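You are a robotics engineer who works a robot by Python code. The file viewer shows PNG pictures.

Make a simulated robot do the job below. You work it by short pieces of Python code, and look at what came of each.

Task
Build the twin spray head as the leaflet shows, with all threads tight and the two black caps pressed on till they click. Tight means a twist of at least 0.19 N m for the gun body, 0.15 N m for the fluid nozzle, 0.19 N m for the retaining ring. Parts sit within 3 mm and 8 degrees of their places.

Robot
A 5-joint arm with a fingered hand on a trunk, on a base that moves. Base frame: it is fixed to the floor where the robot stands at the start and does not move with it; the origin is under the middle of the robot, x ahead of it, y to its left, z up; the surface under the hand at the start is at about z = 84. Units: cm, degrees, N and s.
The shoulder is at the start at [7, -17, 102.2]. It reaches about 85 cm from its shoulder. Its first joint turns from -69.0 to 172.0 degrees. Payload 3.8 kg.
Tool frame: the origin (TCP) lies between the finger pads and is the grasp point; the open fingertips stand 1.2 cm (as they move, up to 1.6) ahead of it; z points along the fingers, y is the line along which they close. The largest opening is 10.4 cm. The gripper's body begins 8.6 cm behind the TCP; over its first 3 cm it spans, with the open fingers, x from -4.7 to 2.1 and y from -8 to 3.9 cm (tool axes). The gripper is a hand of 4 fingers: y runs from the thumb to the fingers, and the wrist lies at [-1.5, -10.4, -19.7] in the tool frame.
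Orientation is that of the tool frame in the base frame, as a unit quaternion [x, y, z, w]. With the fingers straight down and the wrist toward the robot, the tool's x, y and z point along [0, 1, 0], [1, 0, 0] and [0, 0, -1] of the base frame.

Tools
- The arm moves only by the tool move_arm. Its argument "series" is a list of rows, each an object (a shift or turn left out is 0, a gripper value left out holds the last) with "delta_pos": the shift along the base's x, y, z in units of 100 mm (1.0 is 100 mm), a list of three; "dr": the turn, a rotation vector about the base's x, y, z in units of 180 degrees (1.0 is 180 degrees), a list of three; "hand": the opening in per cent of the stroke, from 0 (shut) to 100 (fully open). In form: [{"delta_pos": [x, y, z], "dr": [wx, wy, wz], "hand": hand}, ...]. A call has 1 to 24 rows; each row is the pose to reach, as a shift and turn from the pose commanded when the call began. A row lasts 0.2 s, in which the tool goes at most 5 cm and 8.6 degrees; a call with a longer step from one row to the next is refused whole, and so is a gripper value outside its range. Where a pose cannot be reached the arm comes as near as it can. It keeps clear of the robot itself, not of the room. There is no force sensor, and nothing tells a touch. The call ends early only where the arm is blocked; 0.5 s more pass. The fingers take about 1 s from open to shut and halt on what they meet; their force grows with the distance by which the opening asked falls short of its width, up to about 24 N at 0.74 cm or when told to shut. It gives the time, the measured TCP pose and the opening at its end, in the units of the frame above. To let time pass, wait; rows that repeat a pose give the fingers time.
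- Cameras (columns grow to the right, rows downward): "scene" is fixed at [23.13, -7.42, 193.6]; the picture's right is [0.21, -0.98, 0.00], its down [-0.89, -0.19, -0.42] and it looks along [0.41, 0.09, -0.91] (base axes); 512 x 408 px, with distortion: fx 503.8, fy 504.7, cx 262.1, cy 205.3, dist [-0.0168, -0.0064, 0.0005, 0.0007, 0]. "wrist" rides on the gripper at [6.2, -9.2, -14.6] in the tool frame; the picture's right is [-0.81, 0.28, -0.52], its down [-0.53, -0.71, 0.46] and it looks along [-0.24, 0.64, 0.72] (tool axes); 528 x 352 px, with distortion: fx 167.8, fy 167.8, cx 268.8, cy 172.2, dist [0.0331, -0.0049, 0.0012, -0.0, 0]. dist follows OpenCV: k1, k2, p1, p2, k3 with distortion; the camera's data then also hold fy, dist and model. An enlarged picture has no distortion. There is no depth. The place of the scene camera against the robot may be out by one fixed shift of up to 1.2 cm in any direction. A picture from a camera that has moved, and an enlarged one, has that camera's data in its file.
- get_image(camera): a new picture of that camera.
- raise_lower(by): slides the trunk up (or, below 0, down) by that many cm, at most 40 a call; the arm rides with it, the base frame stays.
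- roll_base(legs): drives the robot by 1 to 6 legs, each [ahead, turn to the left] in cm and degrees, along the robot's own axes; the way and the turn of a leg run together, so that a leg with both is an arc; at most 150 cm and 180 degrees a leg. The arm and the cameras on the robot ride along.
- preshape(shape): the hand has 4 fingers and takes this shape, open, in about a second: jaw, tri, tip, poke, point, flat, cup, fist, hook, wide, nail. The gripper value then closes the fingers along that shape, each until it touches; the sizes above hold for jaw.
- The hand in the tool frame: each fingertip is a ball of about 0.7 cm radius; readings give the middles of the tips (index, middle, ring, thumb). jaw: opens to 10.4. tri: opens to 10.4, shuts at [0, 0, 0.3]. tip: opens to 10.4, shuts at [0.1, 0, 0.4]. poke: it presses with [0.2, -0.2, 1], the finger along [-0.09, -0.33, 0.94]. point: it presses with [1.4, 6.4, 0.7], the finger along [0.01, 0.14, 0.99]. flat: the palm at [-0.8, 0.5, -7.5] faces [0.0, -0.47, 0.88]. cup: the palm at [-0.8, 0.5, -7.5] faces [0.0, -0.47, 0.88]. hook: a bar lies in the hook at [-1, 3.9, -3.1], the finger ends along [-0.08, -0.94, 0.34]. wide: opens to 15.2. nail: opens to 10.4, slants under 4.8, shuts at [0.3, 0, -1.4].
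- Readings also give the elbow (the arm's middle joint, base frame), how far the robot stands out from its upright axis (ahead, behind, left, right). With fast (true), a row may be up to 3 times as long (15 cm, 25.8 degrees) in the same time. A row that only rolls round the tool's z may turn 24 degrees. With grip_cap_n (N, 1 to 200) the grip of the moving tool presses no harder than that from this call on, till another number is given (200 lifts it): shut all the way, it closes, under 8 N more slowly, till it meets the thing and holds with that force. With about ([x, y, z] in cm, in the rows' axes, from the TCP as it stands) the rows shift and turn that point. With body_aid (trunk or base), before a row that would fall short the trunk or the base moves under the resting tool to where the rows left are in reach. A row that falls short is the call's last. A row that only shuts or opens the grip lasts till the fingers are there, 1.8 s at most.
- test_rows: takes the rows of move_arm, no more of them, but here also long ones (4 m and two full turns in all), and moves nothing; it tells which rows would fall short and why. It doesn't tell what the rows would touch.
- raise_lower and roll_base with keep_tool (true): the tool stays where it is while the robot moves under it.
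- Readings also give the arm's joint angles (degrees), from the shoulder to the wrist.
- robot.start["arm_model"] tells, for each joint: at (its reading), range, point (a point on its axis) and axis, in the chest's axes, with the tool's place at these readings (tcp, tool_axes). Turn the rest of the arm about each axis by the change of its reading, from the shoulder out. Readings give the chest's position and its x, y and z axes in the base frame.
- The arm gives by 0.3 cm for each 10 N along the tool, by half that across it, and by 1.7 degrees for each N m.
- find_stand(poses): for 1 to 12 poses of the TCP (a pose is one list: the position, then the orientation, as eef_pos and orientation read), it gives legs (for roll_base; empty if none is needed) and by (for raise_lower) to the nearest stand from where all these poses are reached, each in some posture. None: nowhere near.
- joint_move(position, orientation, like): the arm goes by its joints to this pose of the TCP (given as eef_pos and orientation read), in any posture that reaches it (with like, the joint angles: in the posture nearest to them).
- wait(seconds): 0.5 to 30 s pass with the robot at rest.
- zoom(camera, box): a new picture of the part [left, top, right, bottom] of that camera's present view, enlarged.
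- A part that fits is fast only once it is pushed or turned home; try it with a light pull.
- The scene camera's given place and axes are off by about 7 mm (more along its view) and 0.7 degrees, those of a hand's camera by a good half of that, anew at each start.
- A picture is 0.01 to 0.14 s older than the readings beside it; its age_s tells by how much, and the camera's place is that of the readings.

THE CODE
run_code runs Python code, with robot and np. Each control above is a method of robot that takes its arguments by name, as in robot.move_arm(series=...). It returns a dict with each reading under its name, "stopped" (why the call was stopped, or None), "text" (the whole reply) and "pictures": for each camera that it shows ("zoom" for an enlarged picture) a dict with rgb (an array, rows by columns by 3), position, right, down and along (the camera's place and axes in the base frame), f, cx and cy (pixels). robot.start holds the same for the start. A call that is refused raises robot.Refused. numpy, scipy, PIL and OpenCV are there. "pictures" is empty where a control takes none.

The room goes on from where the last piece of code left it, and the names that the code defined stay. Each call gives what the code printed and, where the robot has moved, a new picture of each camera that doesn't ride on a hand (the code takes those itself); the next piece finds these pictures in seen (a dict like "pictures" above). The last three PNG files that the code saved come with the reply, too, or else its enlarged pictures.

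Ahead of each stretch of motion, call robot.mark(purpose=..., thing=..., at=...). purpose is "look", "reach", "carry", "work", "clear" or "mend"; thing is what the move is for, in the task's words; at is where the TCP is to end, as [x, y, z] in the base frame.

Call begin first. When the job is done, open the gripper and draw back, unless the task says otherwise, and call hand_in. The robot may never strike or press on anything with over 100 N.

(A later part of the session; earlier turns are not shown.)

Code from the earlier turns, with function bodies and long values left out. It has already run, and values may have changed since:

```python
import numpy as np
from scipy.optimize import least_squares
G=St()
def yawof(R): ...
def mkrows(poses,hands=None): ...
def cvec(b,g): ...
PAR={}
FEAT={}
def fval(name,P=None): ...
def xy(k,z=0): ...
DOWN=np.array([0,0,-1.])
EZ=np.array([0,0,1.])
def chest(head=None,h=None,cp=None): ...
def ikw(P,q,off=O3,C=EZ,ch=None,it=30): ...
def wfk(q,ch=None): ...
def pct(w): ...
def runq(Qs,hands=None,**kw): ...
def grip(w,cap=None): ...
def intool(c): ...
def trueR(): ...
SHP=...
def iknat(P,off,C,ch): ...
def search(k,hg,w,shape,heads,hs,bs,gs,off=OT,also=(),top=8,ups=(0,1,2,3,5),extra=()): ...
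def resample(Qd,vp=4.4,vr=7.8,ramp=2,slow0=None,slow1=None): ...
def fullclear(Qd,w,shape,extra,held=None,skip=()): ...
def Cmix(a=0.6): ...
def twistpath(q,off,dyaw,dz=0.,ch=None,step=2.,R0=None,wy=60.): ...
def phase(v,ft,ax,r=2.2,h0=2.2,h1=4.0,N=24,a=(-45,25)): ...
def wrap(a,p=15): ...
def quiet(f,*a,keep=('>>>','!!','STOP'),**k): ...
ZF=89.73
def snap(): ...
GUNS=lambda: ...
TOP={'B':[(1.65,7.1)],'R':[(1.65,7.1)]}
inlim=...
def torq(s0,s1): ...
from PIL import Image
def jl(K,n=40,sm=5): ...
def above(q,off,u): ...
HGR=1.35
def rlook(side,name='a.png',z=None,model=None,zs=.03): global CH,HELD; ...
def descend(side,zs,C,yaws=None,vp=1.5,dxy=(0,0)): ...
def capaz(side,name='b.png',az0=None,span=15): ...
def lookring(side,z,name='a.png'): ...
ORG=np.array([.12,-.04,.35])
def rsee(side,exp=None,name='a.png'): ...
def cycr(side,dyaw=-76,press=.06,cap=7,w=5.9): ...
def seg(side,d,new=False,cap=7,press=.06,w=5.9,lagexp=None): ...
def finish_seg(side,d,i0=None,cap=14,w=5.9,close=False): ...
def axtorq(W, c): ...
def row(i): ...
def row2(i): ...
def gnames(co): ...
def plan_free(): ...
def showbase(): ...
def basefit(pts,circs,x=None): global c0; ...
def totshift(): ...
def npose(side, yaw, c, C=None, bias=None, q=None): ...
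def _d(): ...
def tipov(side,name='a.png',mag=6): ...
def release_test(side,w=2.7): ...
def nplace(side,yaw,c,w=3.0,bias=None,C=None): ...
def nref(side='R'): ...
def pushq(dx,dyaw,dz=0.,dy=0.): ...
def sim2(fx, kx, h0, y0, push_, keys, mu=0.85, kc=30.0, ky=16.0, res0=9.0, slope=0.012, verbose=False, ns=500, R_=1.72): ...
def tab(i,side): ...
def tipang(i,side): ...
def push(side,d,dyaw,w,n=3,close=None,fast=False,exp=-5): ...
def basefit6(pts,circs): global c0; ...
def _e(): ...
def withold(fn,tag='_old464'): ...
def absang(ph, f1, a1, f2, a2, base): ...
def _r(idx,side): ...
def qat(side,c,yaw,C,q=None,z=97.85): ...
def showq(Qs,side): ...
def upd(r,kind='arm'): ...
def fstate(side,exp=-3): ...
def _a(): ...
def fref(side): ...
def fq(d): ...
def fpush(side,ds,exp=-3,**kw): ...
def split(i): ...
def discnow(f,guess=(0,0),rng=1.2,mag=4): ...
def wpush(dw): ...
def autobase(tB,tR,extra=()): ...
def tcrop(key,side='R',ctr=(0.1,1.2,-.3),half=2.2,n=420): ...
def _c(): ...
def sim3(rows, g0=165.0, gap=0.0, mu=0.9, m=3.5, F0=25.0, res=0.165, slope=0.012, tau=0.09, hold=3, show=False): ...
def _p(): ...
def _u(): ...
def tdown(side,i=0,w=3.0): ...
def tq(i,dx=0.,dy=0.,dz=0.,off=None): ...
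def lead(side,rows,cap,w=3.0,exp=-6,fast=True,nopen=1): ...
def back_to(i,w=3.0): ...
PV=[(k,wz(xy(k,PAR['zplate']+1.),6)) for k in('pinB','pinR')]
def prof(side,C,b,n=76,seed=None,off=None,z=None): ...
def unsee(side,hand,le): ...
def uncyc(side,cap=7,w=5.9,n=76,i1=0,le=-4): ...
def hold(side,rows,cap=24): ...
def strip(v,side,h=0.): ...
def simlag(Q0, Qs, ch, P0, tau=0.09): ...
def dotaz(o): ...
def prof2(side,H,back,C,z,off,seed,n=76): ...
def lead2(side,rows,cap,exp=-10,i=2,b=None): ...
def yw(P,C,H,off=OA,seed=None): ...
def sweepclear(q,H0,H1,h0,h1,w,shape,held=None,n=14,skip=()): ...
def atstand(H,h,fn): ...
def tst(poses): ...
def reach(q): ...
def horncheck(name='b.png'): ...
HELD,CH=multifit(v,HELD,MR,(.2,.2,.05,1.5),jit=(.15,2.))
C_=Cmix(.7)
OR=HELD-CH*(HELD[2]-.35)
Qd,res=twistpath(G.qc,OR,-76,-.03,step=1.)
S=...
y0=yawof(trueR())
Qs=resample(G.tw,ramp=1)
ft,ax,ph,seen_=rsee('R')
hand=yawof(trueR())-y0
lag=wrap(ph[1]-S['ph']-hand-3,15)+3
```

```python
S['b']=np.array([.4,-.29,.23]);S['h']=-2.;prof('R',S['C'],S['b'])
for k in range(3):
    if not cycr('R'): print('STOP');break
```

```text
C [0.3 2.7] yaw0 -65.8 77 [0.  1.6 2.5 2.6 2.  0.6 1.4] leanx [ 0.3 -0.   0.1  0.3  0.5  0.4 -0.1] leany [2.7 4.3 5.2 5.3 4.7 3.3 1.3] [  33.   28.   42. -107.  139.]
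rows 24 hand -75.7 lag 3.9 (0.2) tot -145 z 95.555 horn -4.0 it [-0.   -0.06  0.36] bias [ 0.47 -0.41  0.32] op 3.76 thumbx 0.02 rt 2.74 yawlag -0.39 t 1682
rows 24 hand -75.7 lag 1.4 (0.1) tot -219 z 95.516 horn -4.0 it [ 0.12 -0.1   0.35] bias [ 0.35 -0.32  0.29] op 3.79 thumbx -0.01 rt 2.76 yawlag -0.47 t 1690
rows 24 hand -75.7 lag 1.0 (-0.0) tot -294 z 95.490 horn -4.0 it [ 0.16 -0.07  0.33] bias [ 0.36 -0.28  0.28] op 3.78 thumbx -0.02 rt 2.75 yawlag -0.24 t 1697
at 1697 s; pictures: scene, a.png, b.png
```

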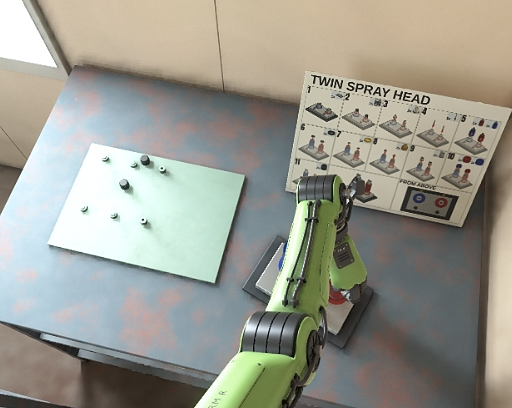

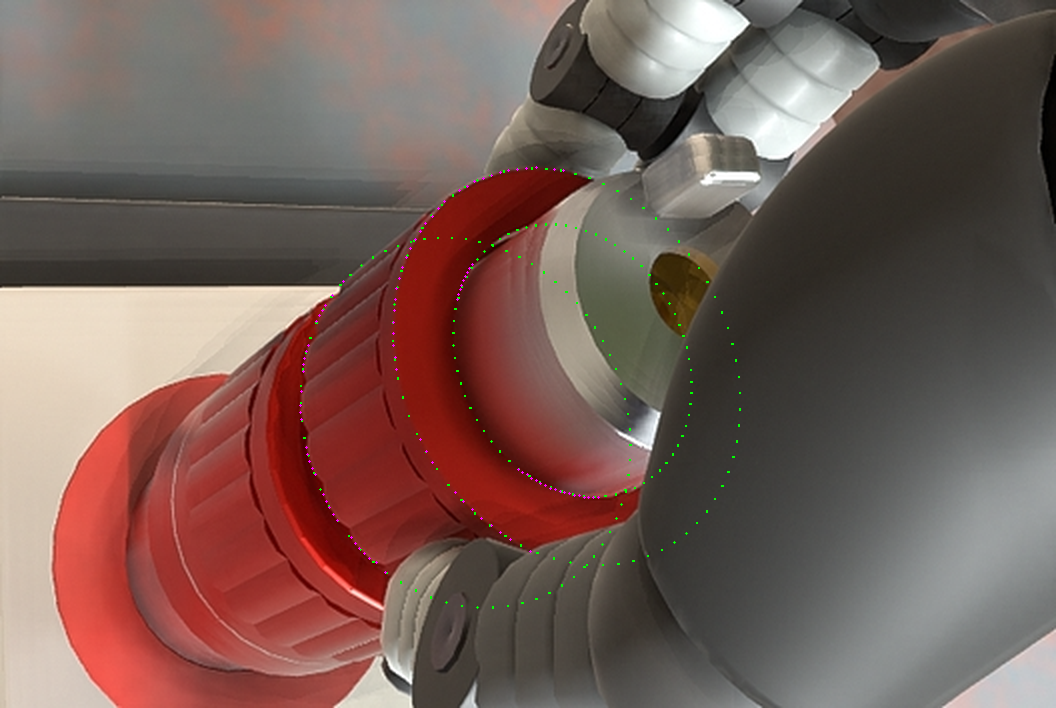

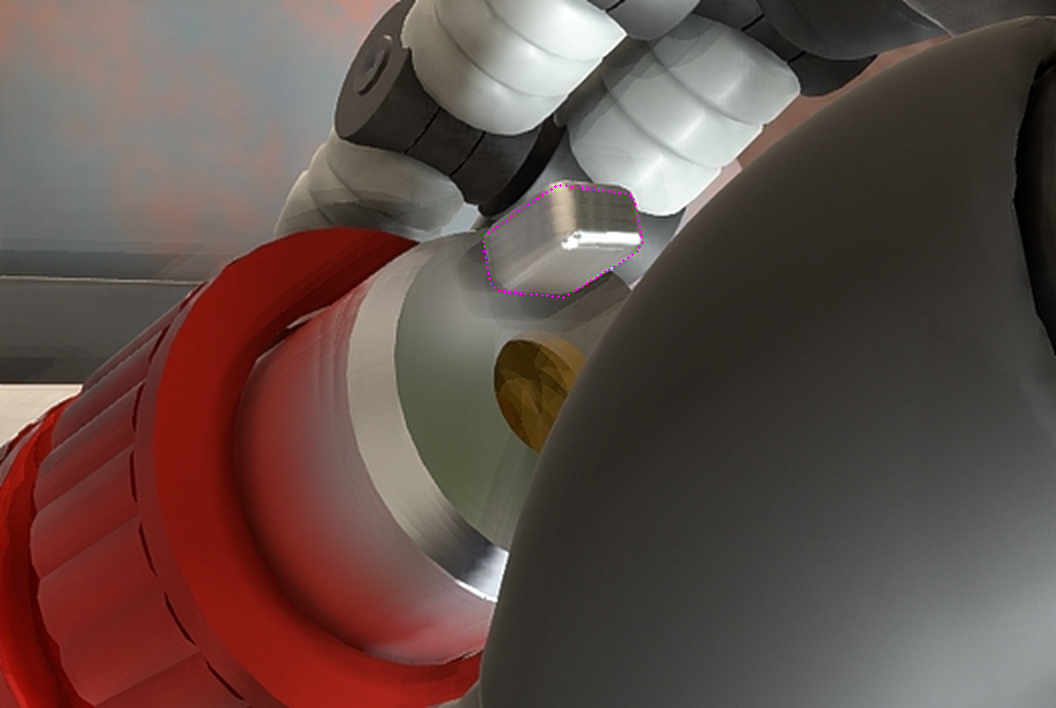

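```python
S['lag']=3.
while S['tot']>-975:
    if not cycr('R'): print('STOP');break
```

```text
rows 24 hand -75.7 lag 5.3 (-0.1) tot -364 z 95.460 horn -4.0 it [ 0.18 -0.07  0.33] bias [ 0.34 -0.27  0.28] op 3.81 thumbx 0.02 rt 2.83 yawlag -0.49 t 1704
rows 24 hand -75.7 lag 2.1 (0.3) tot -438 z 95.443 horn -4.0 it [ 0.05 -0.11  0.33] bias [ 0.39 -0.37  0.28] op 3.82 thumbx 0.07 rt 2.75 yawlag -0.57 t 1712
rows 24 hand -75.7 lag -4.4 (0.3) tot -518 z 95.402 horn -4.5 it [ 0.06 -0.1   0.34] bias [ 0.4  -0.38  0.28] op 3.77 thumbx -0.06 rt 2.77 yawlag -0.22 t 1718
rows 24 hand -75.7 lag 1.3 (0.3) tot -593 z 95.361 horn -4.0 it [ 0.08 -0.16  0.35] bias [ 0.33 -0.39  0.28] op 3.77 thumbx -0.06 rt 2.70 yawlag -0.26 t 1726
rows 24 hand -75.8 lag 2.2 (0.2) tot -666 z 95.336 horn -4.0 it [ 0.05 -0.12  0.32] bias [ 0.38 -0.39  0.26] op 3.64 thumbx -0.10 rt 2.76 yawlag -0.38 t 1733
rows 24 hand -75.8 lag 1.9 (0.1) tot -740 z 95.296 horn -4.0 it [ 0.13 -0.08  0.33] bias [ 0.38 -0.31  0.26] op 3.79 thumbx 0.15 rt 2.77 yawlag -0.07 t 1741
rows 24 hand -75.8 lag 2.5 (0.1) tot -813 z 95.266 horn -4.5 it [ 0.07 -0.14  0.29] bias [ 0.36 -0.39  0.22] op 3.81 thumbx -0.12 rt 2.73 yawlag -0.38 t 1748
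rows 24 hand -75.8 lag 1.4 (0.1) tot -888 z 95.238 horn -3.5 it [ 0.01 -0.25  0.33] bias [ 0.31 -0.49  0.26] op 3.48 thumbx -0.04 rt 2.76 yawlag -0.48 t 1755
rows 24 hand -75.8 lag 1.8 (0.3) tot -962 z 95.208 horn -4.0 it [ 0.04 -0.19  0.25] bias [ 0.33 -0.43  0.19] op 3.63 thumbx -0.04 rt 2.82 yawlag -0.34 t 1762
rows 24 hand -75.8 lag 3.9 (0.3) tot -1034 z 95.170 horn -4.0 it [ 0.08 -0.14  0.27] bias [ 0.35 -0.38  0.2 ] op 3.53 thumbx 0.12 rt 2.78 yawlag -0.34 t 1770
at 1770 s; pictures: scene, a.png, b.png
```

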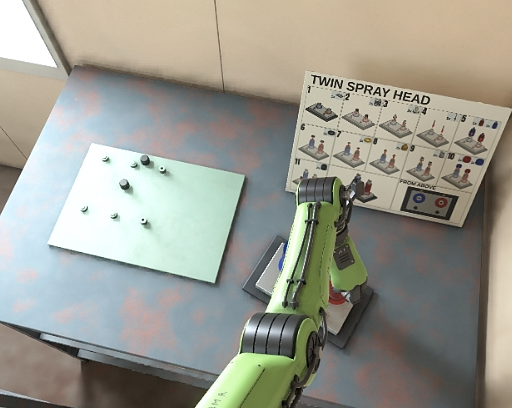

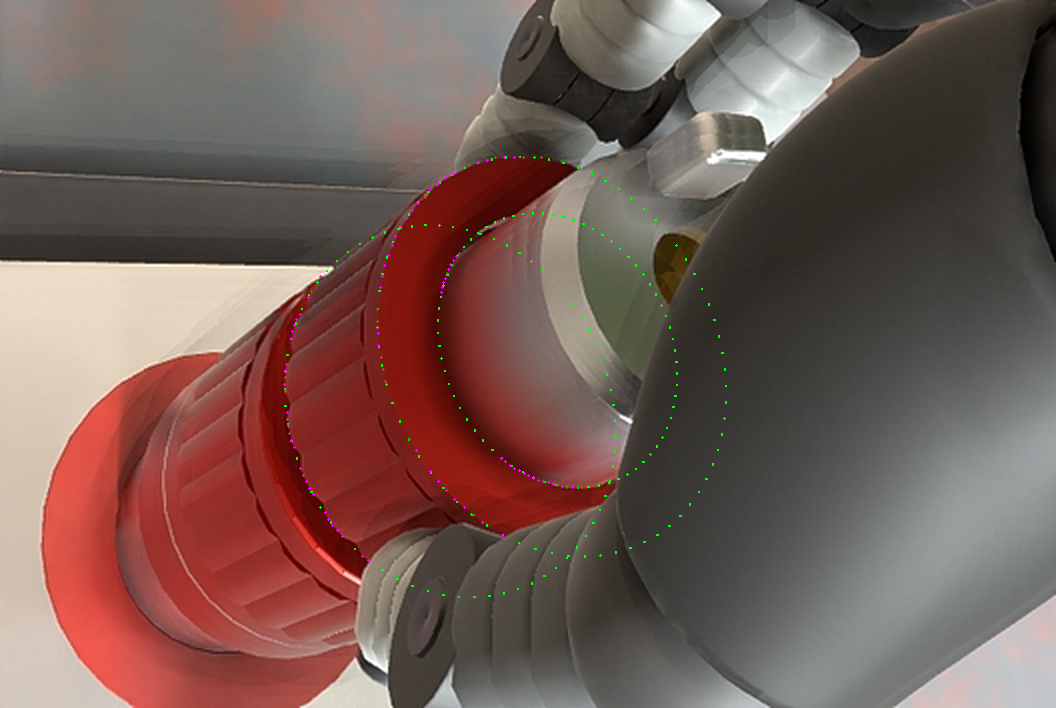

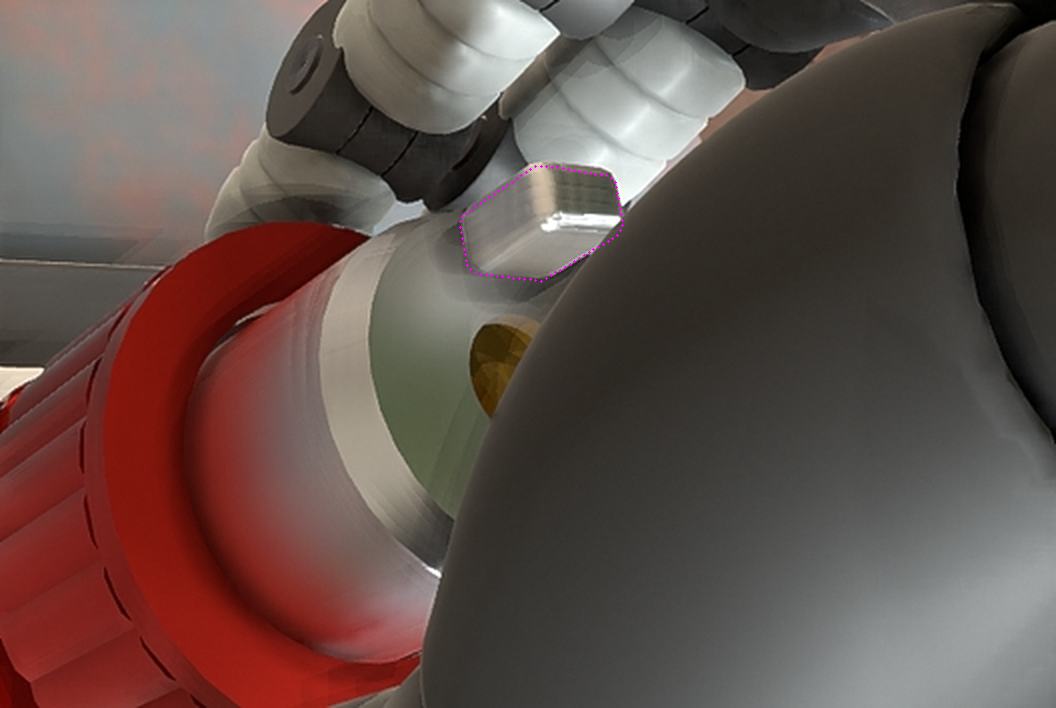

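```python
S['b']=np.array([.39,-.34,.21])
ok=seg('R',26,new=True,cap=16,lagexp=4);print(ok,'body',phase(G.vr,xy('R',ZF),EZ))
```

```text
i 26 hand -26.0 lag -0.0 (0.3) tot -1060 z 95.183 horn -2.5 it [ 0.13 -0.28  0.27] bias [ 0.38 -0.58  0.19] op 3.57 thumbx -0.09 rt 2.71 yawlag -0.33 t 1776
True body (np.float64(12.8), np.float64(0.7))
at 1776 s; pictures: scene, a.png, b.png
```

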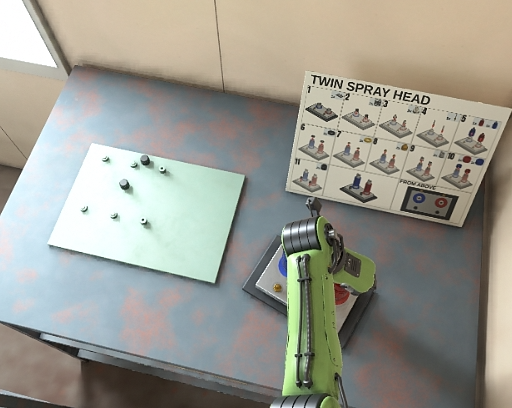

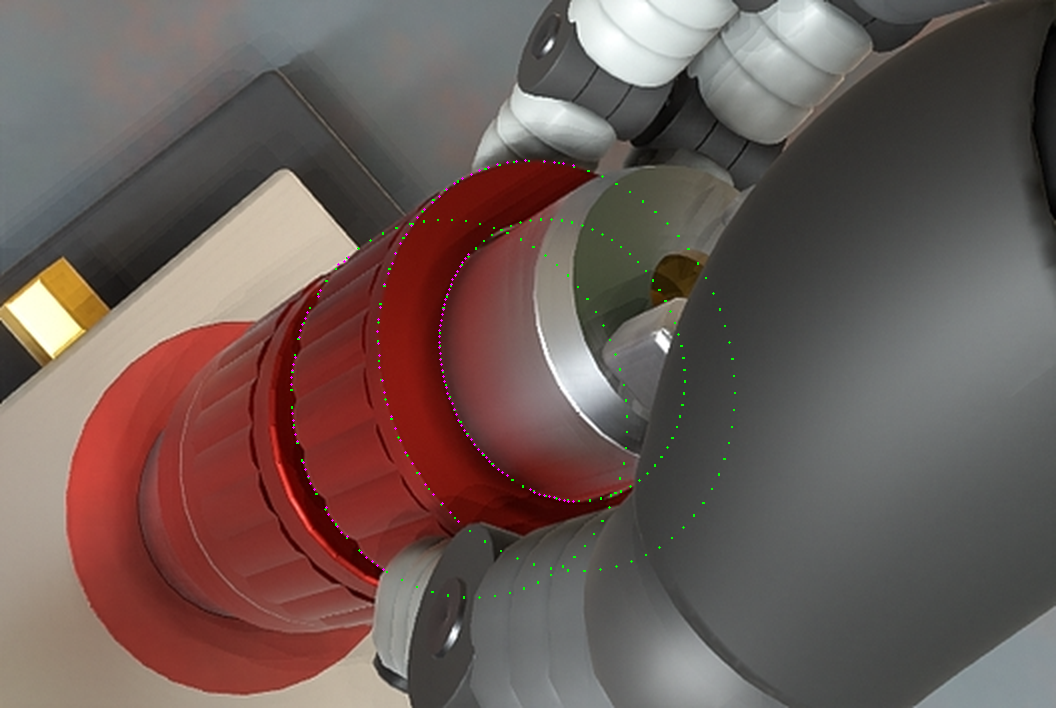

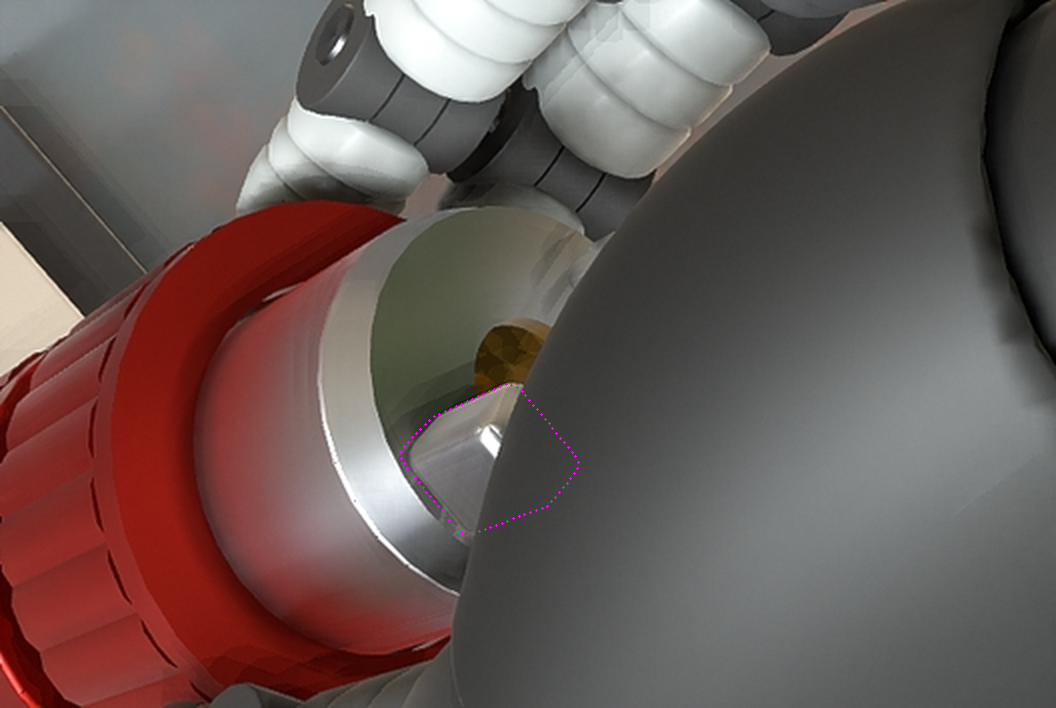

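```python
ok=seg('R',16,cap=18,lagexp=5);print(ok,'body',phase(G.vr,xy('R',ZF),EZ),G.st['fingertips'])
```

```text
i 42 hand -16.0 lag 4.0 (0.1) tot -1072 z 95.169 horn 0.0 it [ 0.06 -0.29  0.27] bias [ 0.41 -0.6   0.18] op 3.47 thumbx -0.19 rt 2.70 yawlag -0.30 t 1777
True body (np.float64(12.3), np.float64(0.6)) [[0.88, 2.28, 0.31], [-0.83, 2.31, 0.24], [-2.52, -0.5, -6.6], [-0.19, -2.96, 0.32]]
at 1777 s; pictures: scene, a.png, b.png
```

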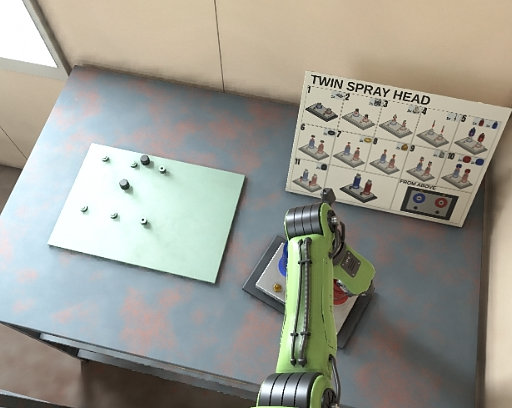

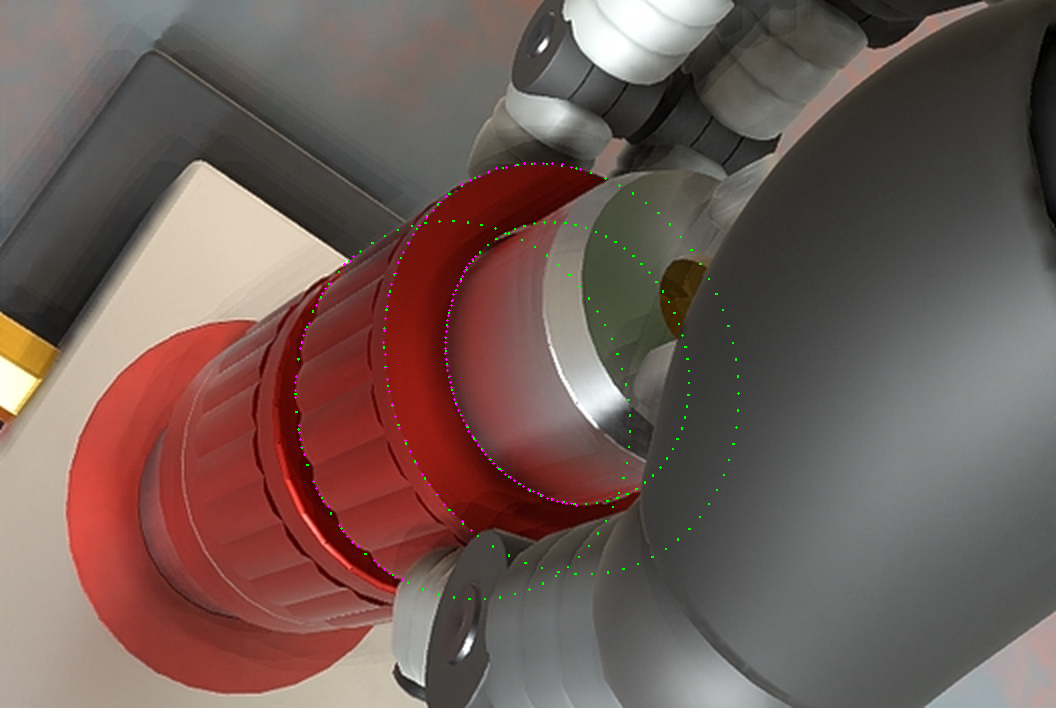

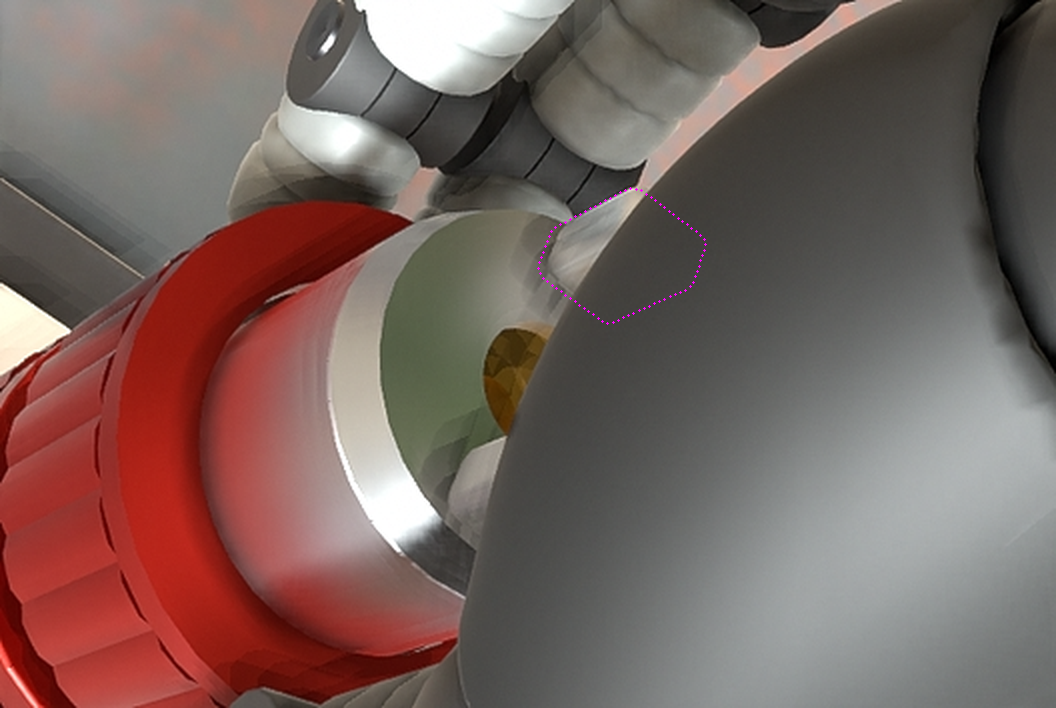

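```python
finish_seg('R',12,cap=20)
```

```text
i 54 hand -12.0 adv -8.6 (0.0) tot -1080 z 95.170 horn 0.5 body (np.float64(12.7), np.float64(0.56)) it [ 0.04 -0.21  0.27] bias [ 0.4  -0.53  0.2 ] op 3.36 tipsx [ 0.88 -0.89 -0.43] rt 2.70 yawlag -0.07 t 1778 True
at 1778 s; pictures: scene, a.png, b.png
```

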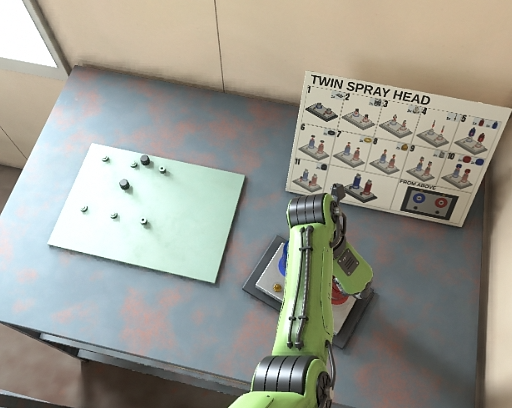

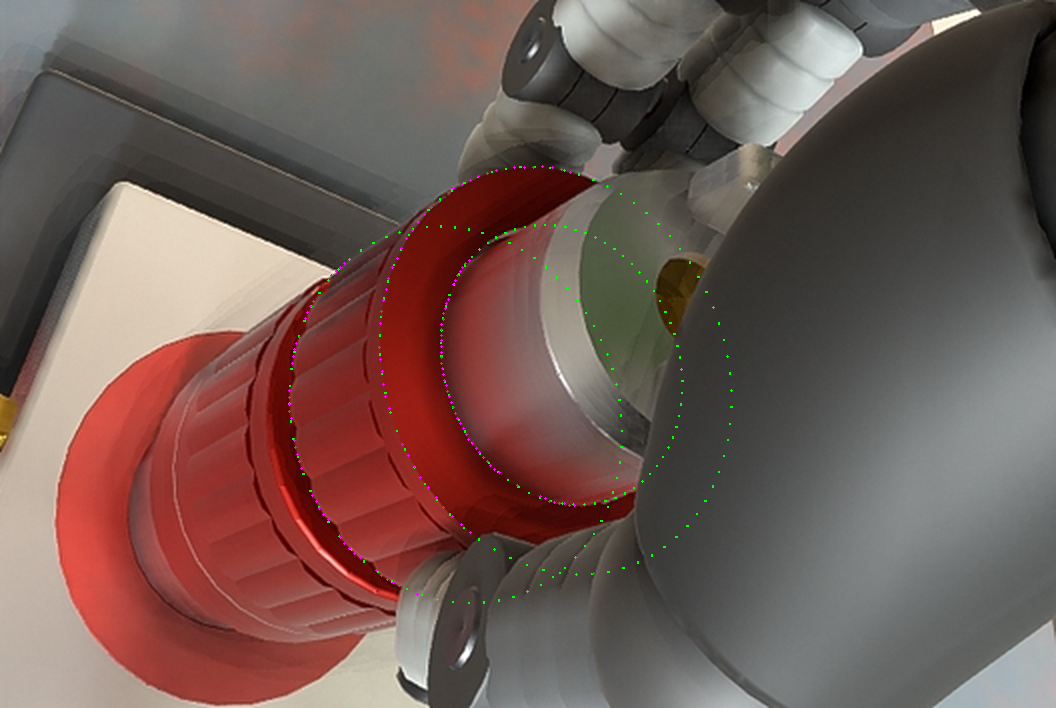

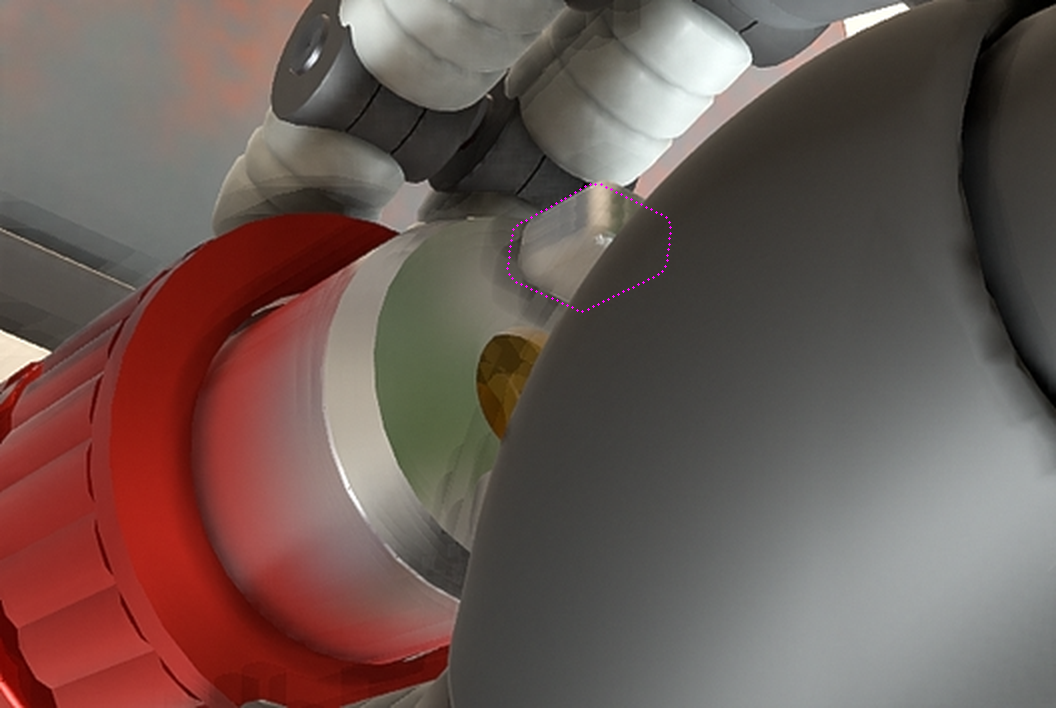

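```python
finish_seg('R',4,cap=20)
c=intool(xy('R',96.5));s0=snap();robot.mark(purpose='clear',thing='red retaining ring',at=[float(x) for x in xy('R',103.5)]);grip(pct(5.9));s1=snap();W=torq(s0,s1);print('AXIAL %.3f'%axtorq(W,c),c)
ph0=S['ph'];ft,ax,ph,seen_=rsee('R');print(ph,ph0,ft-xy('R',0),S['hn'],phase(G.vr,xy('R',ZF),EZ),G.bias)
```

```text
i 58 hand -4.0 adv -4.1 (0.3) tot -1084 z 95.169 horn 0.5 body (np.float64(12.9), np.float64(0.6)) it [ 0.11 -0.19  0.31] bias [ 0.34 -0.47  0.24] op 3.27 tipsx [ 1.02 -0.98 -0.23] rt 2.73 yawlag 0.12 t 1779 True
opening 5.84 [[0.85, 3.58, 0.49], [-0.87, 3.69, 0.43], [-2.49, -0.67, -5.56], [0.02, -3.83, 0.24]]
rot [ 0.131 -0.087 -0.569] +- [0.014 0.012 0.006] tcp shift [0.144 0.209 0.109] inl [29, 3, 5, 55, 59, 14, 52, 23] of 249 | readings [ 0.09 -0.13 -0.48] [ 0.2  -0.09 -0.65] [0.16 0.17 0.11]
wrench on hand [ -9.625 -13.953  -3.646  -0.077   0.051   0.335] proj [ -9.765 -14.036  -3.58    0.007   0.018   0.323] F tool [-0.7 17.3  2.4] n [-0.92  0.37  0.13]
AXIAL 0.338 [ 0.097 -0.178  0.329]
((np.float64(4.1), np.float64(0.62)), np.float64(11.0), np.float64(0.125), np.float64(2.12)) 10.9 [ 0.016 -0.002 95.156] 6.843959567959246e-07 (np.float64(12.9), np.float64(0.54)) [ 0.466 -0.263  0.341]
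at 1781 s; pictures: scene, a.png, b.png
```

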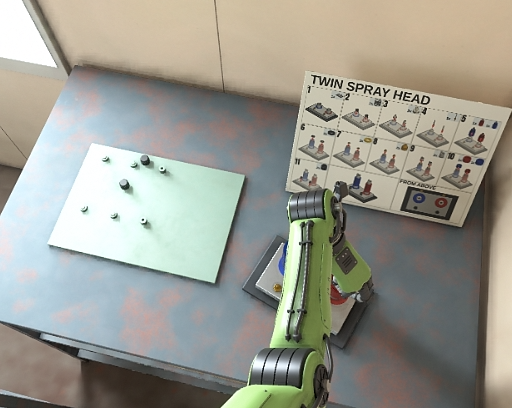

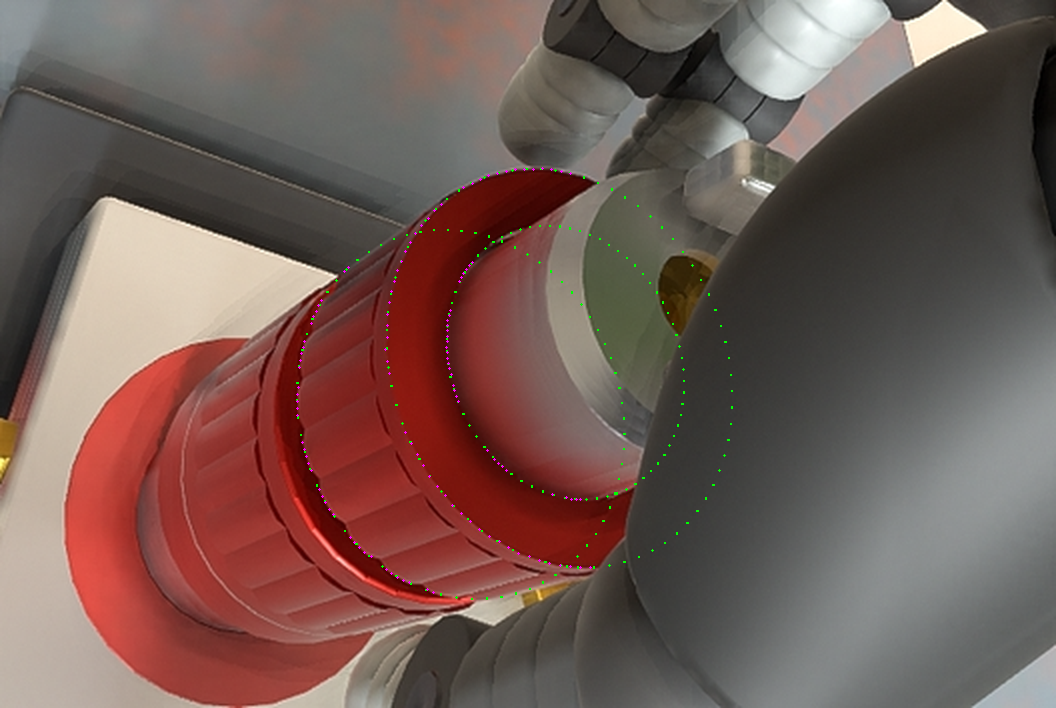

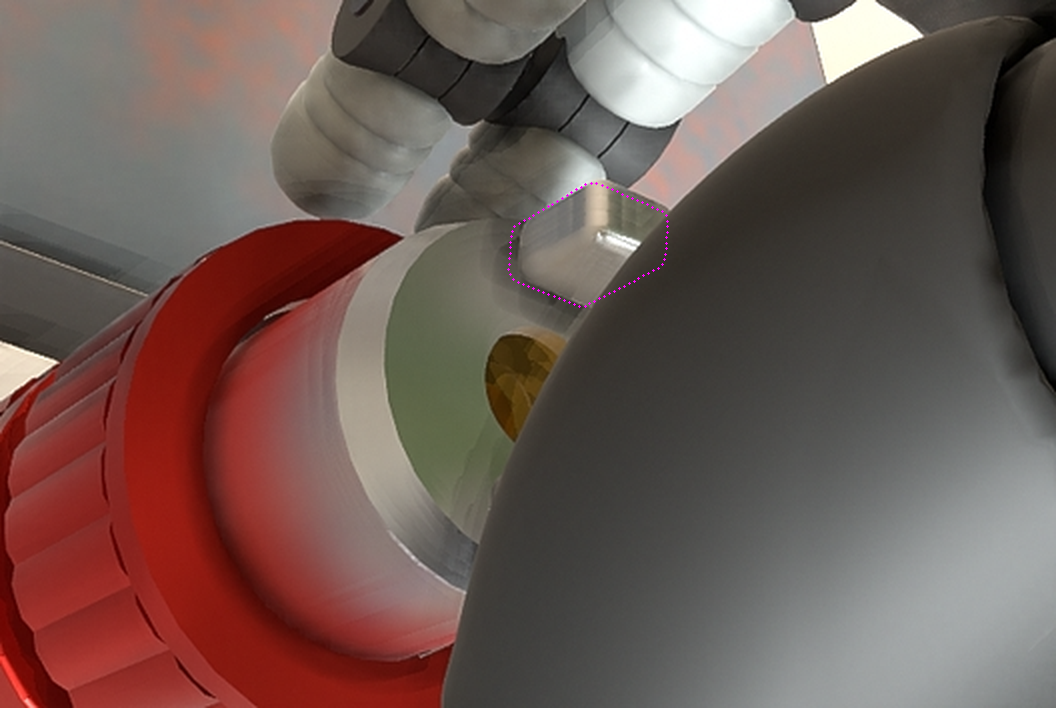

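```python
SRR=dict(S);TOP['R']=list(TOP['B'])
z=robot.zoom(camera='scene',box=[288,160,345,200])['pictures']['zoom']['rgb'];Image.fromarray(z).resize((z.shape[1]*2,z.shape[0]*2),Image.LANCZOS).save('a.png')
W_=[np.asarray(v['rgb']).astype('uint8') for k,v in PV];Image.fromarray(np.hstack(W_)).resize((1584,int(W_[0].shape[0]*1.5)),Image.LANCZOS).save('b.png')
print(xy('pinB'),xy('pinR'),xy('B'),xy('R'),PAR['zplate'],FEAT['pinB'],fval('pinB'),fval('cap1C'),fval('cap1T'),FEAT['cap1C'],SHP['cap'],xy('cap1'),xy('cap2'))
```

```text
[53.831 -3.804  0.   ] [ 50.187 -14.175   0.   ] [59.603 -5.715  0.   ] [ 55.869 -16.07    0.   ] 87.4273194207157 ('pinB', ['zplate', 'hpin'], None) (array([53.831, -3.804, 89.204]), None) (array([72.154, 37.217, 86.61 ]), np.float64(0.87041219549241)) (array([72.154, 37.217, 86.61 ]), None) ('cap1', ['zmat', 'hcap'], 'rcapT') [(1.15, 1.85)] [72.154 37.217  0.   ] [79.63  34.317  0.   ]
at 1781 s; pictures: a.png, b.png
```

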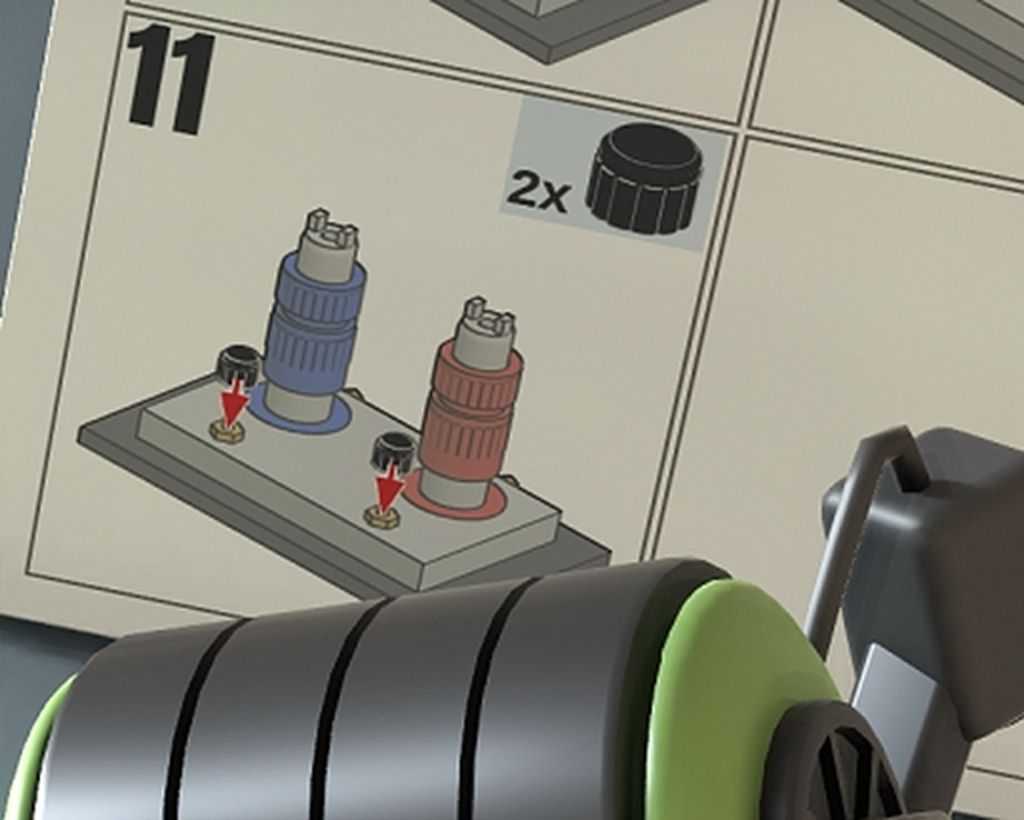

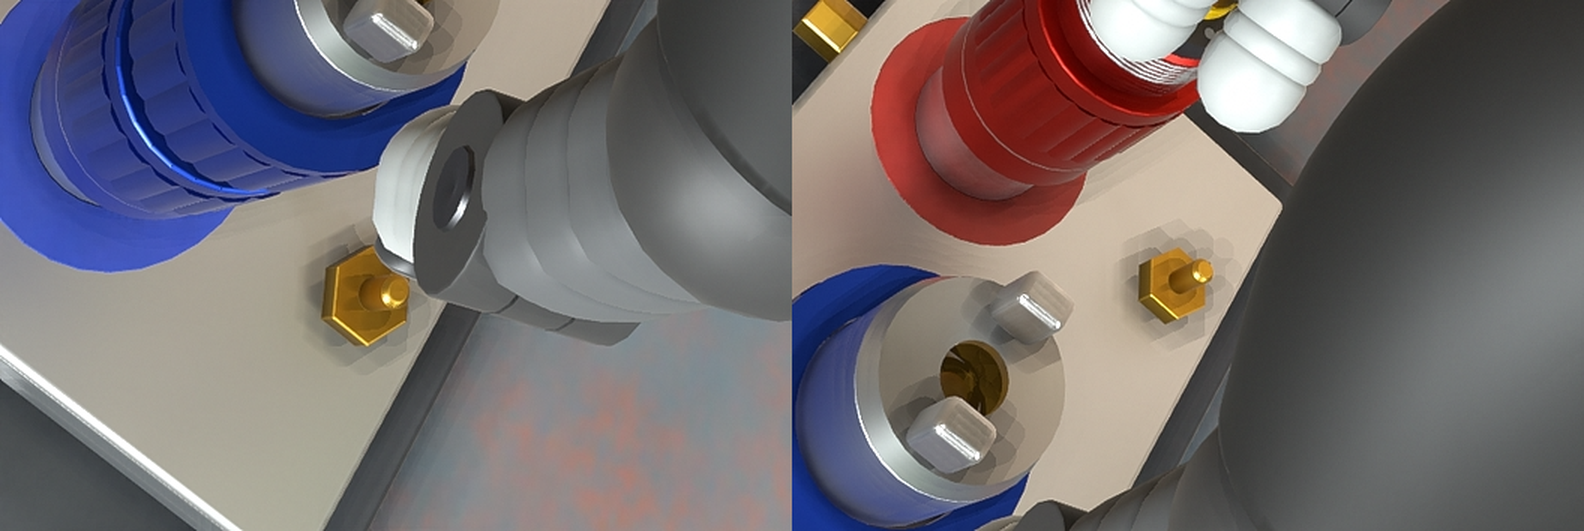

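```python
OC=np.array([0,0.,.36])
def placeopts(pin,Hs,hs,bs,gs,w=3.2,zc=89.0):
    out=[]
    for H in Hs:
        for h in hs:
            for b in bs:
                for g in gs:
                    C=cvec(b,g);ch=chest(H,h);P=xy(pin,zc);q=iknat(P,OC,C,ch)
                    if q is None: continue
                    q2,e=ikw(P+[0,0,2.5],q,OC,C,ch)
                    if e>.01 or not inlim(q2,3): continue
                    cl=atstand(H,h,lambda:fullclear([q,q2],w,'tri',GUNS()));cl={k:v[0] for k,v in cl.items() if k.startswith('gun')}
                    out.append((min(list(cl.values())+[4]),cl,H,h,b,g,round(yawof(wfk(q,ch)[1])),round(yawof(wfk(q2,ch)[1])),q.round()))
    return sorted(out,key=lambda o:-o[0])
for pin,Hs in(('pinB',[20,25,28,30,32,34,36,38,40]),('pinR',[10,15,19,21,23,25,27,29,31])):
    o=placeopts(pin,Hs,[148.3,144,140],[0,4],[0])
    for r in o[:10]: print(pin,*r)
```

```text
pinB -0.86 {'gunB': -0.86} 28 140 4 0 -51 -62 [ -7.  33. 100. -88.  84.]
pinB -1.02 {'gunB': -1.02} 32 140 0 0 -43 -59 [-15.  38. 103. -83.  87.]
pinB -1.11 {'gunB': -1.11} 34 144 0 0 -30 -45 [-20.  39.  98. -66.  82.]
pinB -1.12 {'gunB': -1.12} 30 144 0 0 -24 -31 [-17.  36.  97. -62.  70.]
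pinB -1.13 {'gunB': -1.13} 25 140 0 0 -26 -31 [-11.  33. 103. -71.  64.]
pinB -1.13 {'gunB': -1.13} 28 140 0 0 -31 -38 [-14.  36. 104. -74.  73.]
pinB -1.14 {'gunB': -1.14} 30 140 0 0 -36 -45 [-15.  38. 104. -78.  79.]
pinB -1.14 {'gunB': -1.14} 32 144 0 0 -26 -36 [-19.  38.  97. -63.  75.]
pinB -1.19 {'gunB': -1.19} 28 144 0 0 -22 -27 [-15.  34.  96. -61.  65.]
pinB -1.19 {'gunB': -1.19} 30 144 4 0 -43 -56 [-10.  33.  94. -77.  82.]
pinR -0.48 {'gunR': -0.48} 21 140 0 0 -57 -72 [-12.  38. 101. -84.  88.]
pinR -0.7 {'gunR': -0.7} 19 144 4 0 -57 -69 [ -8.  33.  92. -77.  82.]
pinR -0.77 {'gunR': -0.77} 15 140 4 0 -55 -62 [ -4.  32.  98. -83.  75.]
pinR -0.88 {'gunR': -0.88} 19 140 0 0 -49 -58 [-12.  37. 101. -78.  80.]
pinR -1.05 {'gunR': -1.05} 23 144 0 0 -45 -60 [-17.  39.  95. -68.  83.]
pinR -1.11 {'gunR': -1.11} 21 148.3 4 0 -47 -58 [-10.  33.  84. -64.  77.]
pinR -1.14 {'gunR': -1.14} 10 148.3 0 0 -25 -27 [ -4.  24.  82. -49.  43.]
pinR -1.18 {'gunR': -1.18} 15 140 0 0 -40 -46 [-10.  34. 101. -73.  67.]
pinR -1.18 {'gunR': -1.18} 21 144 0 0 -40 -50 [-16.  37.  95. -65.  76.]
pinR -1.2 {'gunR': -1.2} 15 148.3 0 0 -27 -30 [ -9.  29.  84. -49.  53.]
at 1781 s; pictures: none, as the robot has not moved
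```

```python
def iky(P,y,g,ch,seed,off=None):
    off=OC if off is None else off
    def f(q):
        p,R=wfk(q,ch);return np.r_[(p+R@off-P),.3*wrap(yawof(R)-y,360),30*((R.T@DOWN)[0]-np.sin(np.radians(g)))]
    r=least_squares(f,seed);q=r.x
    if np.abs(r.fun).max()>.01 or not inlim(q,3) or q[2]<22: return None
    return q
def leanb(q,ch): c=wfk(q,ch)[1].T@DOWN;return np.degrees(np.arctan2(c[1],c[2]))
for pin,Hs in(('pinB',[22,25,28,31,34,37]),('pinR',[11,14,17,20,23,26])):
    for h in (148.3,142):
      for H in Hs:
        s='%s h%.0f H%d'%(pin,h,H);ch=chest(H,h)
        for y in (-70,-80,-90,-100,-110,-120):
            q=iky(xy(pin,89.),y,0,ch,np.array([5,32,80,-90,105.]))
            if q is None: s+=' | %d  --          '%y;continue
            cl=atstand(H,h,lambda:fullclear([q],3.2,'tri',GUNS()));cl=min([v[0] for k,v in cl.items() if k.startswith('gun')]+[4])
            s+=' | %d b%5.1f cl%5.2f'%(y,leanb(q,ch),cl)
        print(s)
```

```text
pinB h148 H22 | -70 b 15.0 cl-0.02 | -80 b 15.3 cl 0.64 | -90 b 15.2 cl 1.21 | -100 b 14.6 cl 1.70 | -110 b 13.5 cl 1.94 | -120 b 11.6 cl 1.70
pinB h148 H25 | -70 b 12.6 cl-0.02 | -80 b 12.8 cl 0.62 | -90 b 12.5 cl 1.15 | -100 b 11.7 cl 1.62 | -110 b 10.3 cl 1.90 | -120 b  8.2 cl 1.75
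pinB h148 H28 | -70 b 10.3 cl 0.02 | -80 b 10.3 cl 0.59 | -90 b  9.8 cl 1.13 | -100 b  8.8 cl 1.51 | -110 b  7.1 cl 1.79 | -120 b  4.7 cl 1.80
pinB h148 H31 | -70 b  7.9 cl 0.01 | -80 b  7.7 cl 0.60 | -90 b  7.0 cl 1.08 | -100 b  5.7 cl 1.45 | -110 b  3.7 cl 1.67 | -120 b  1.0 cl 1.71
pinB h148 H34 | -70 b  5.5 cl 0.02 | -80 b  5.0 cl 0.61 | -90 b  4.0 cl 1.05 | -100 b  2.5 cl 1.41 | -110 b  0.2 cl 1.57 | -120 b -2.7 cl 1.59
pinB h148 H37 | -70 b  3.1 cl 0.05 | -80 b  2.3 cl 0.60 | -90 b  1.0 cl 1.07 | -100 b -0.9 cl 1.35 | -110 b -3.3 cl 1.51 | -120 b -6.3 cl 1.45
pinB h142 H22 | -70 b 12.4 cl-0.01 | -80 b 12.9 cl 0.62 | -90 b 12.8 cl 1.16 | -100 b 12.3 cl 1.64 | -110 b 11.2 cl 1.94 | -120 b  9.3 cl 1.73
pinB h142 H25 | -70 b  9.7 cl 0.02 | -80 b 10.0 cl 0.59 | -90 b  9.9 cl 1.13 | -100 b  9.1 cl 1.53 | -110 b  7.8 cl 1.81 | -120  --          
pinB h142 H28 | -70 b  7.0 cl 0.01 | -80 b  7.2 cl 0.60 | -90 b  6.8 cl 1.08 | -100 b  5.9 cl 1.45 | -110 b  4.2 cl 1.69 | -120  --          
pinB h142 H31 | -70 b  4.3 cl 0.03 | -80 b  4.2 cl 0.60 | -90 b  3.6 cl 1.05 | -100 b  2.4 cl 1.41 | -110  --           | -120  --          
pinB h142 H34 | -70 b  1.5 cl 0.09 | -80 b  1.2 cl 0.59 | -90 b  0.4 cl 1.06 | -100 b -1.1 cl 1.35 | -110  --           | -120  --          
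pinB h142 H37 | -70 b -1.3 cl 0.20 | -80 b -1.9 cl 0.61 | -90 b -3.0 cl 1.04 | -100 b -4.7 cl 1.34 | -110  --           | -120  --          
pinR h148 H11 | -70 b 14.0 cl-0.11 | -80 b 14.9 cl 0.57 | -90 b 15.3 cl 1.13 | -100 b 15.3 cl 1.64 | -110 b 14.9 cl 1.82 | -120 b 13.9 cl 1.62
pinR h148 H14 | -70 b 11.7 cl-0.08 | -80 b 12.5 cl 0.54 | -90 b 12.8 cl 1.08 | -100 b 12.7 cl 1.57 | -110 b 12.0 cl 1.87 | -120 b 10.8 cl 1.63
pinR h148 H17 | -70 b  9.5 cl-0.06 | -80 b 10.1 cl 0.51 | -90 b 10.3 cl 1.05 | -100 b  9.9 cl 1.47 | -110 b  9.1 cl 1.78 | -120 b  7.6 cl 1.69
pinR h148 H20 | -70 b  7.3 cl-0.07 | -80 b  7.7 cl 0.51 | -90 b  7.7 cl 1.01 | -100 b  7.1 cl 1.39 | -110 b  6.0 cl 1.68 | -120 b  4.3 cl 1.71
pinR h148 H23 | -70 b  5.2 cl-0.06 | -80 b  5.3 cl 0.53 | -90 b  5.0 cl 0.97 | -100 b  4.2 cl 1.35 | -110 b  2.9 cl 1.56 | -120 b  0.9 cl 1.63
pinR h148 H26 | -70 b  3.1 cl-0.03 | -80 b  2.9 cl 0.51 | -90 b  2.3 cl 0.97 | -100 b  1.2 cl 1.30 | -110 b -0.4 cl 1.16 | -120 b -2.6 cl 1.16
pinR h142 H11 | -70 b 11.2 cl-0.07 | -80 b 12.3 cl 0.53 | -90 b 12.9 cl 1.08 | -100 b 13.0 cl 1.58 | -110 b 12.5 cl 1.88 | -120 b 11.6 cl 1.62
pinR h142 H14 | -70 b  8.6 cl-0.07 | -80 b  9.6 cl 0.50 | -90 b 10.1 cl 1.05 | -100 b 10.0 cl 1.47 | -110 b  9.4 cl 1.79 | -120 b  8.2 cl 1.67
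pinR h142 H17 | -70 b  6.1 cl-0.07 | -80 b  6.9 cl 0.52 | -90 b  7.2 cl 1.00 | -100 b  7.0 cl 1.39 | -110 b  6.2 cl 1.69 | -120 b  4.7 cl 1.71
pinR h142 H20 | -70 b  3.6 cl-0.04 | -80 b  4.1 cl 0.52 | -90 b  4.2 cl 0.97 | -100 b  3.8 cl 1.35 | -110 b  2.8 cl 1.56 | -120 b  1.1 cl 1.63
pinR h142 H23 | -70 b  1.1 cl 0.02 | -80 b  1.4 cl 0.51 | -90 b  1.2 cl 0.98 | -100 b  0.6 cl 1.28 | -110 b -0.7 cl 1.11 | -120  --          
pinR h142 H26 | -70 b -1.4 cl 0.11 | -80 b -1.4 cl 0.52 | -90 b -1.9 cl 0.95 | -100 b -2.8 cl 0.73 | -110 b -4.3 cl 0.44 | -120  --
at 1781 s; pictures: none, as the robot has not moved
```

```python
HGC=1.15;CC=cvec(2.5,0)
q1=above(G.twf[45],ORG,3.5);q2=above(G.twf[30],ORG,7.2)
def reach(q):
    Qd=jl([q2,q],sm=1);P=[wfk(x) for x in [q1,q2]+list(Qd[np.linspace(0,len(Qd)-1,9).astype(int)][1:])]
    return robot.test_rows(series=mkrows(P))['text'].startswith('every')
for k in('cap1','cap2'):
    out=quiet(search,k,HGC,3.4,'tri',[30,35,40,45,50,55,60,65],[148.3,144,140,136,130,124],[2.5],[0],off=OC,top=0)
    out=[o for o in out if o[8][2]>28];out.sort(key=lambda o:(-o[3],o[2]))
    for o in out[:12]: print(k,*o[:7],o[8],reach(o[8]))
```

```text
cap1 1.65 pegC 65 144 2.5 0 -1 [ 29.  32.  30. -41.  54.] True
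cap1 1.51 pegC 50 140 2.5 0 13 [ 38.  20.  34. -43.  29.] True
cap1 1.53 pegC 55 140 2.5 0 8 [ 33.  25.  40. -47.  39.] True
cap1 1.62 pegC 60 140 2.5 0 1 [ 28.  29.  44. -52.  50.] True
cap1 1.79 pegC 65 140 2.5 0 -8 [ 24.  34.  46. -57.  63.] True
cap1 1.56 pegC 40 136 2.5 0 20 [ 45.  11.  34. -46.  14.] True
cap1 1.52 pegC 45 136 2.5 0 16 [ 39.  16.  43. -51.  22.] True
cap1 1.51 pegC 50 136 2.5 0 10 [ 34.  21.  49. -55.  32.] True
cap1 1.56 pegC 55 136 2.5 0 4 [ 30.  26.  53. -59.  42.] True
cap1 1.73 pegC 60 136 2.5 0 -4 [ 26.  31.  55. -63.  55.] True
cap1 1.69 pegC 65 136 2.5 0 -16 [ 24.  35.  55. -69.  69.] True
cap1 1.67 pegC 30 130 2.5 0 27 [ 52.   2.  34. -52.   2.] True
cap2 1.36 pegC 50 130 2.5 0 4 [ 50.  26.  29. -52.  30.] True
cap2 1.08 pegC 55 130 2.5 0 -4 [ 45.  31.  36. -57.  41.] True
cap2 0.75 pegC 60 130 2.5 0 -12 [ 41.  36.  38. -62.  52.] True
cap2 0.36 pegC 65 130 2.5 0 -23 [ 39.  41.  37. -67.  64.] True
cap2 1.69 pegC 40 124 2.5 0 13 [ 59.  17.  29. -56.  15.] True
cap2 1.48 pegC 45 124 2.5 0 7 [ 53.  22.  39. -62.  24.] True
cap2 1.22 pegC 50 124 2.5 0 0 [ 48.  28.  45. -67.  33.] True
cap2 0.92 pegC 55 124 2.5 0 -8 [ 44.  33.  48. -71.  44.] True
cap2 0.54 pegC 60 124 2.5 0 -18 [ 41.  38.  49. -76.  56.] True
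cap2 0.13 pegC 65 124 2.5 0 -30 [ 40.  43.  46. -80.  68.] True
at 1781 s; pictures: scene
```

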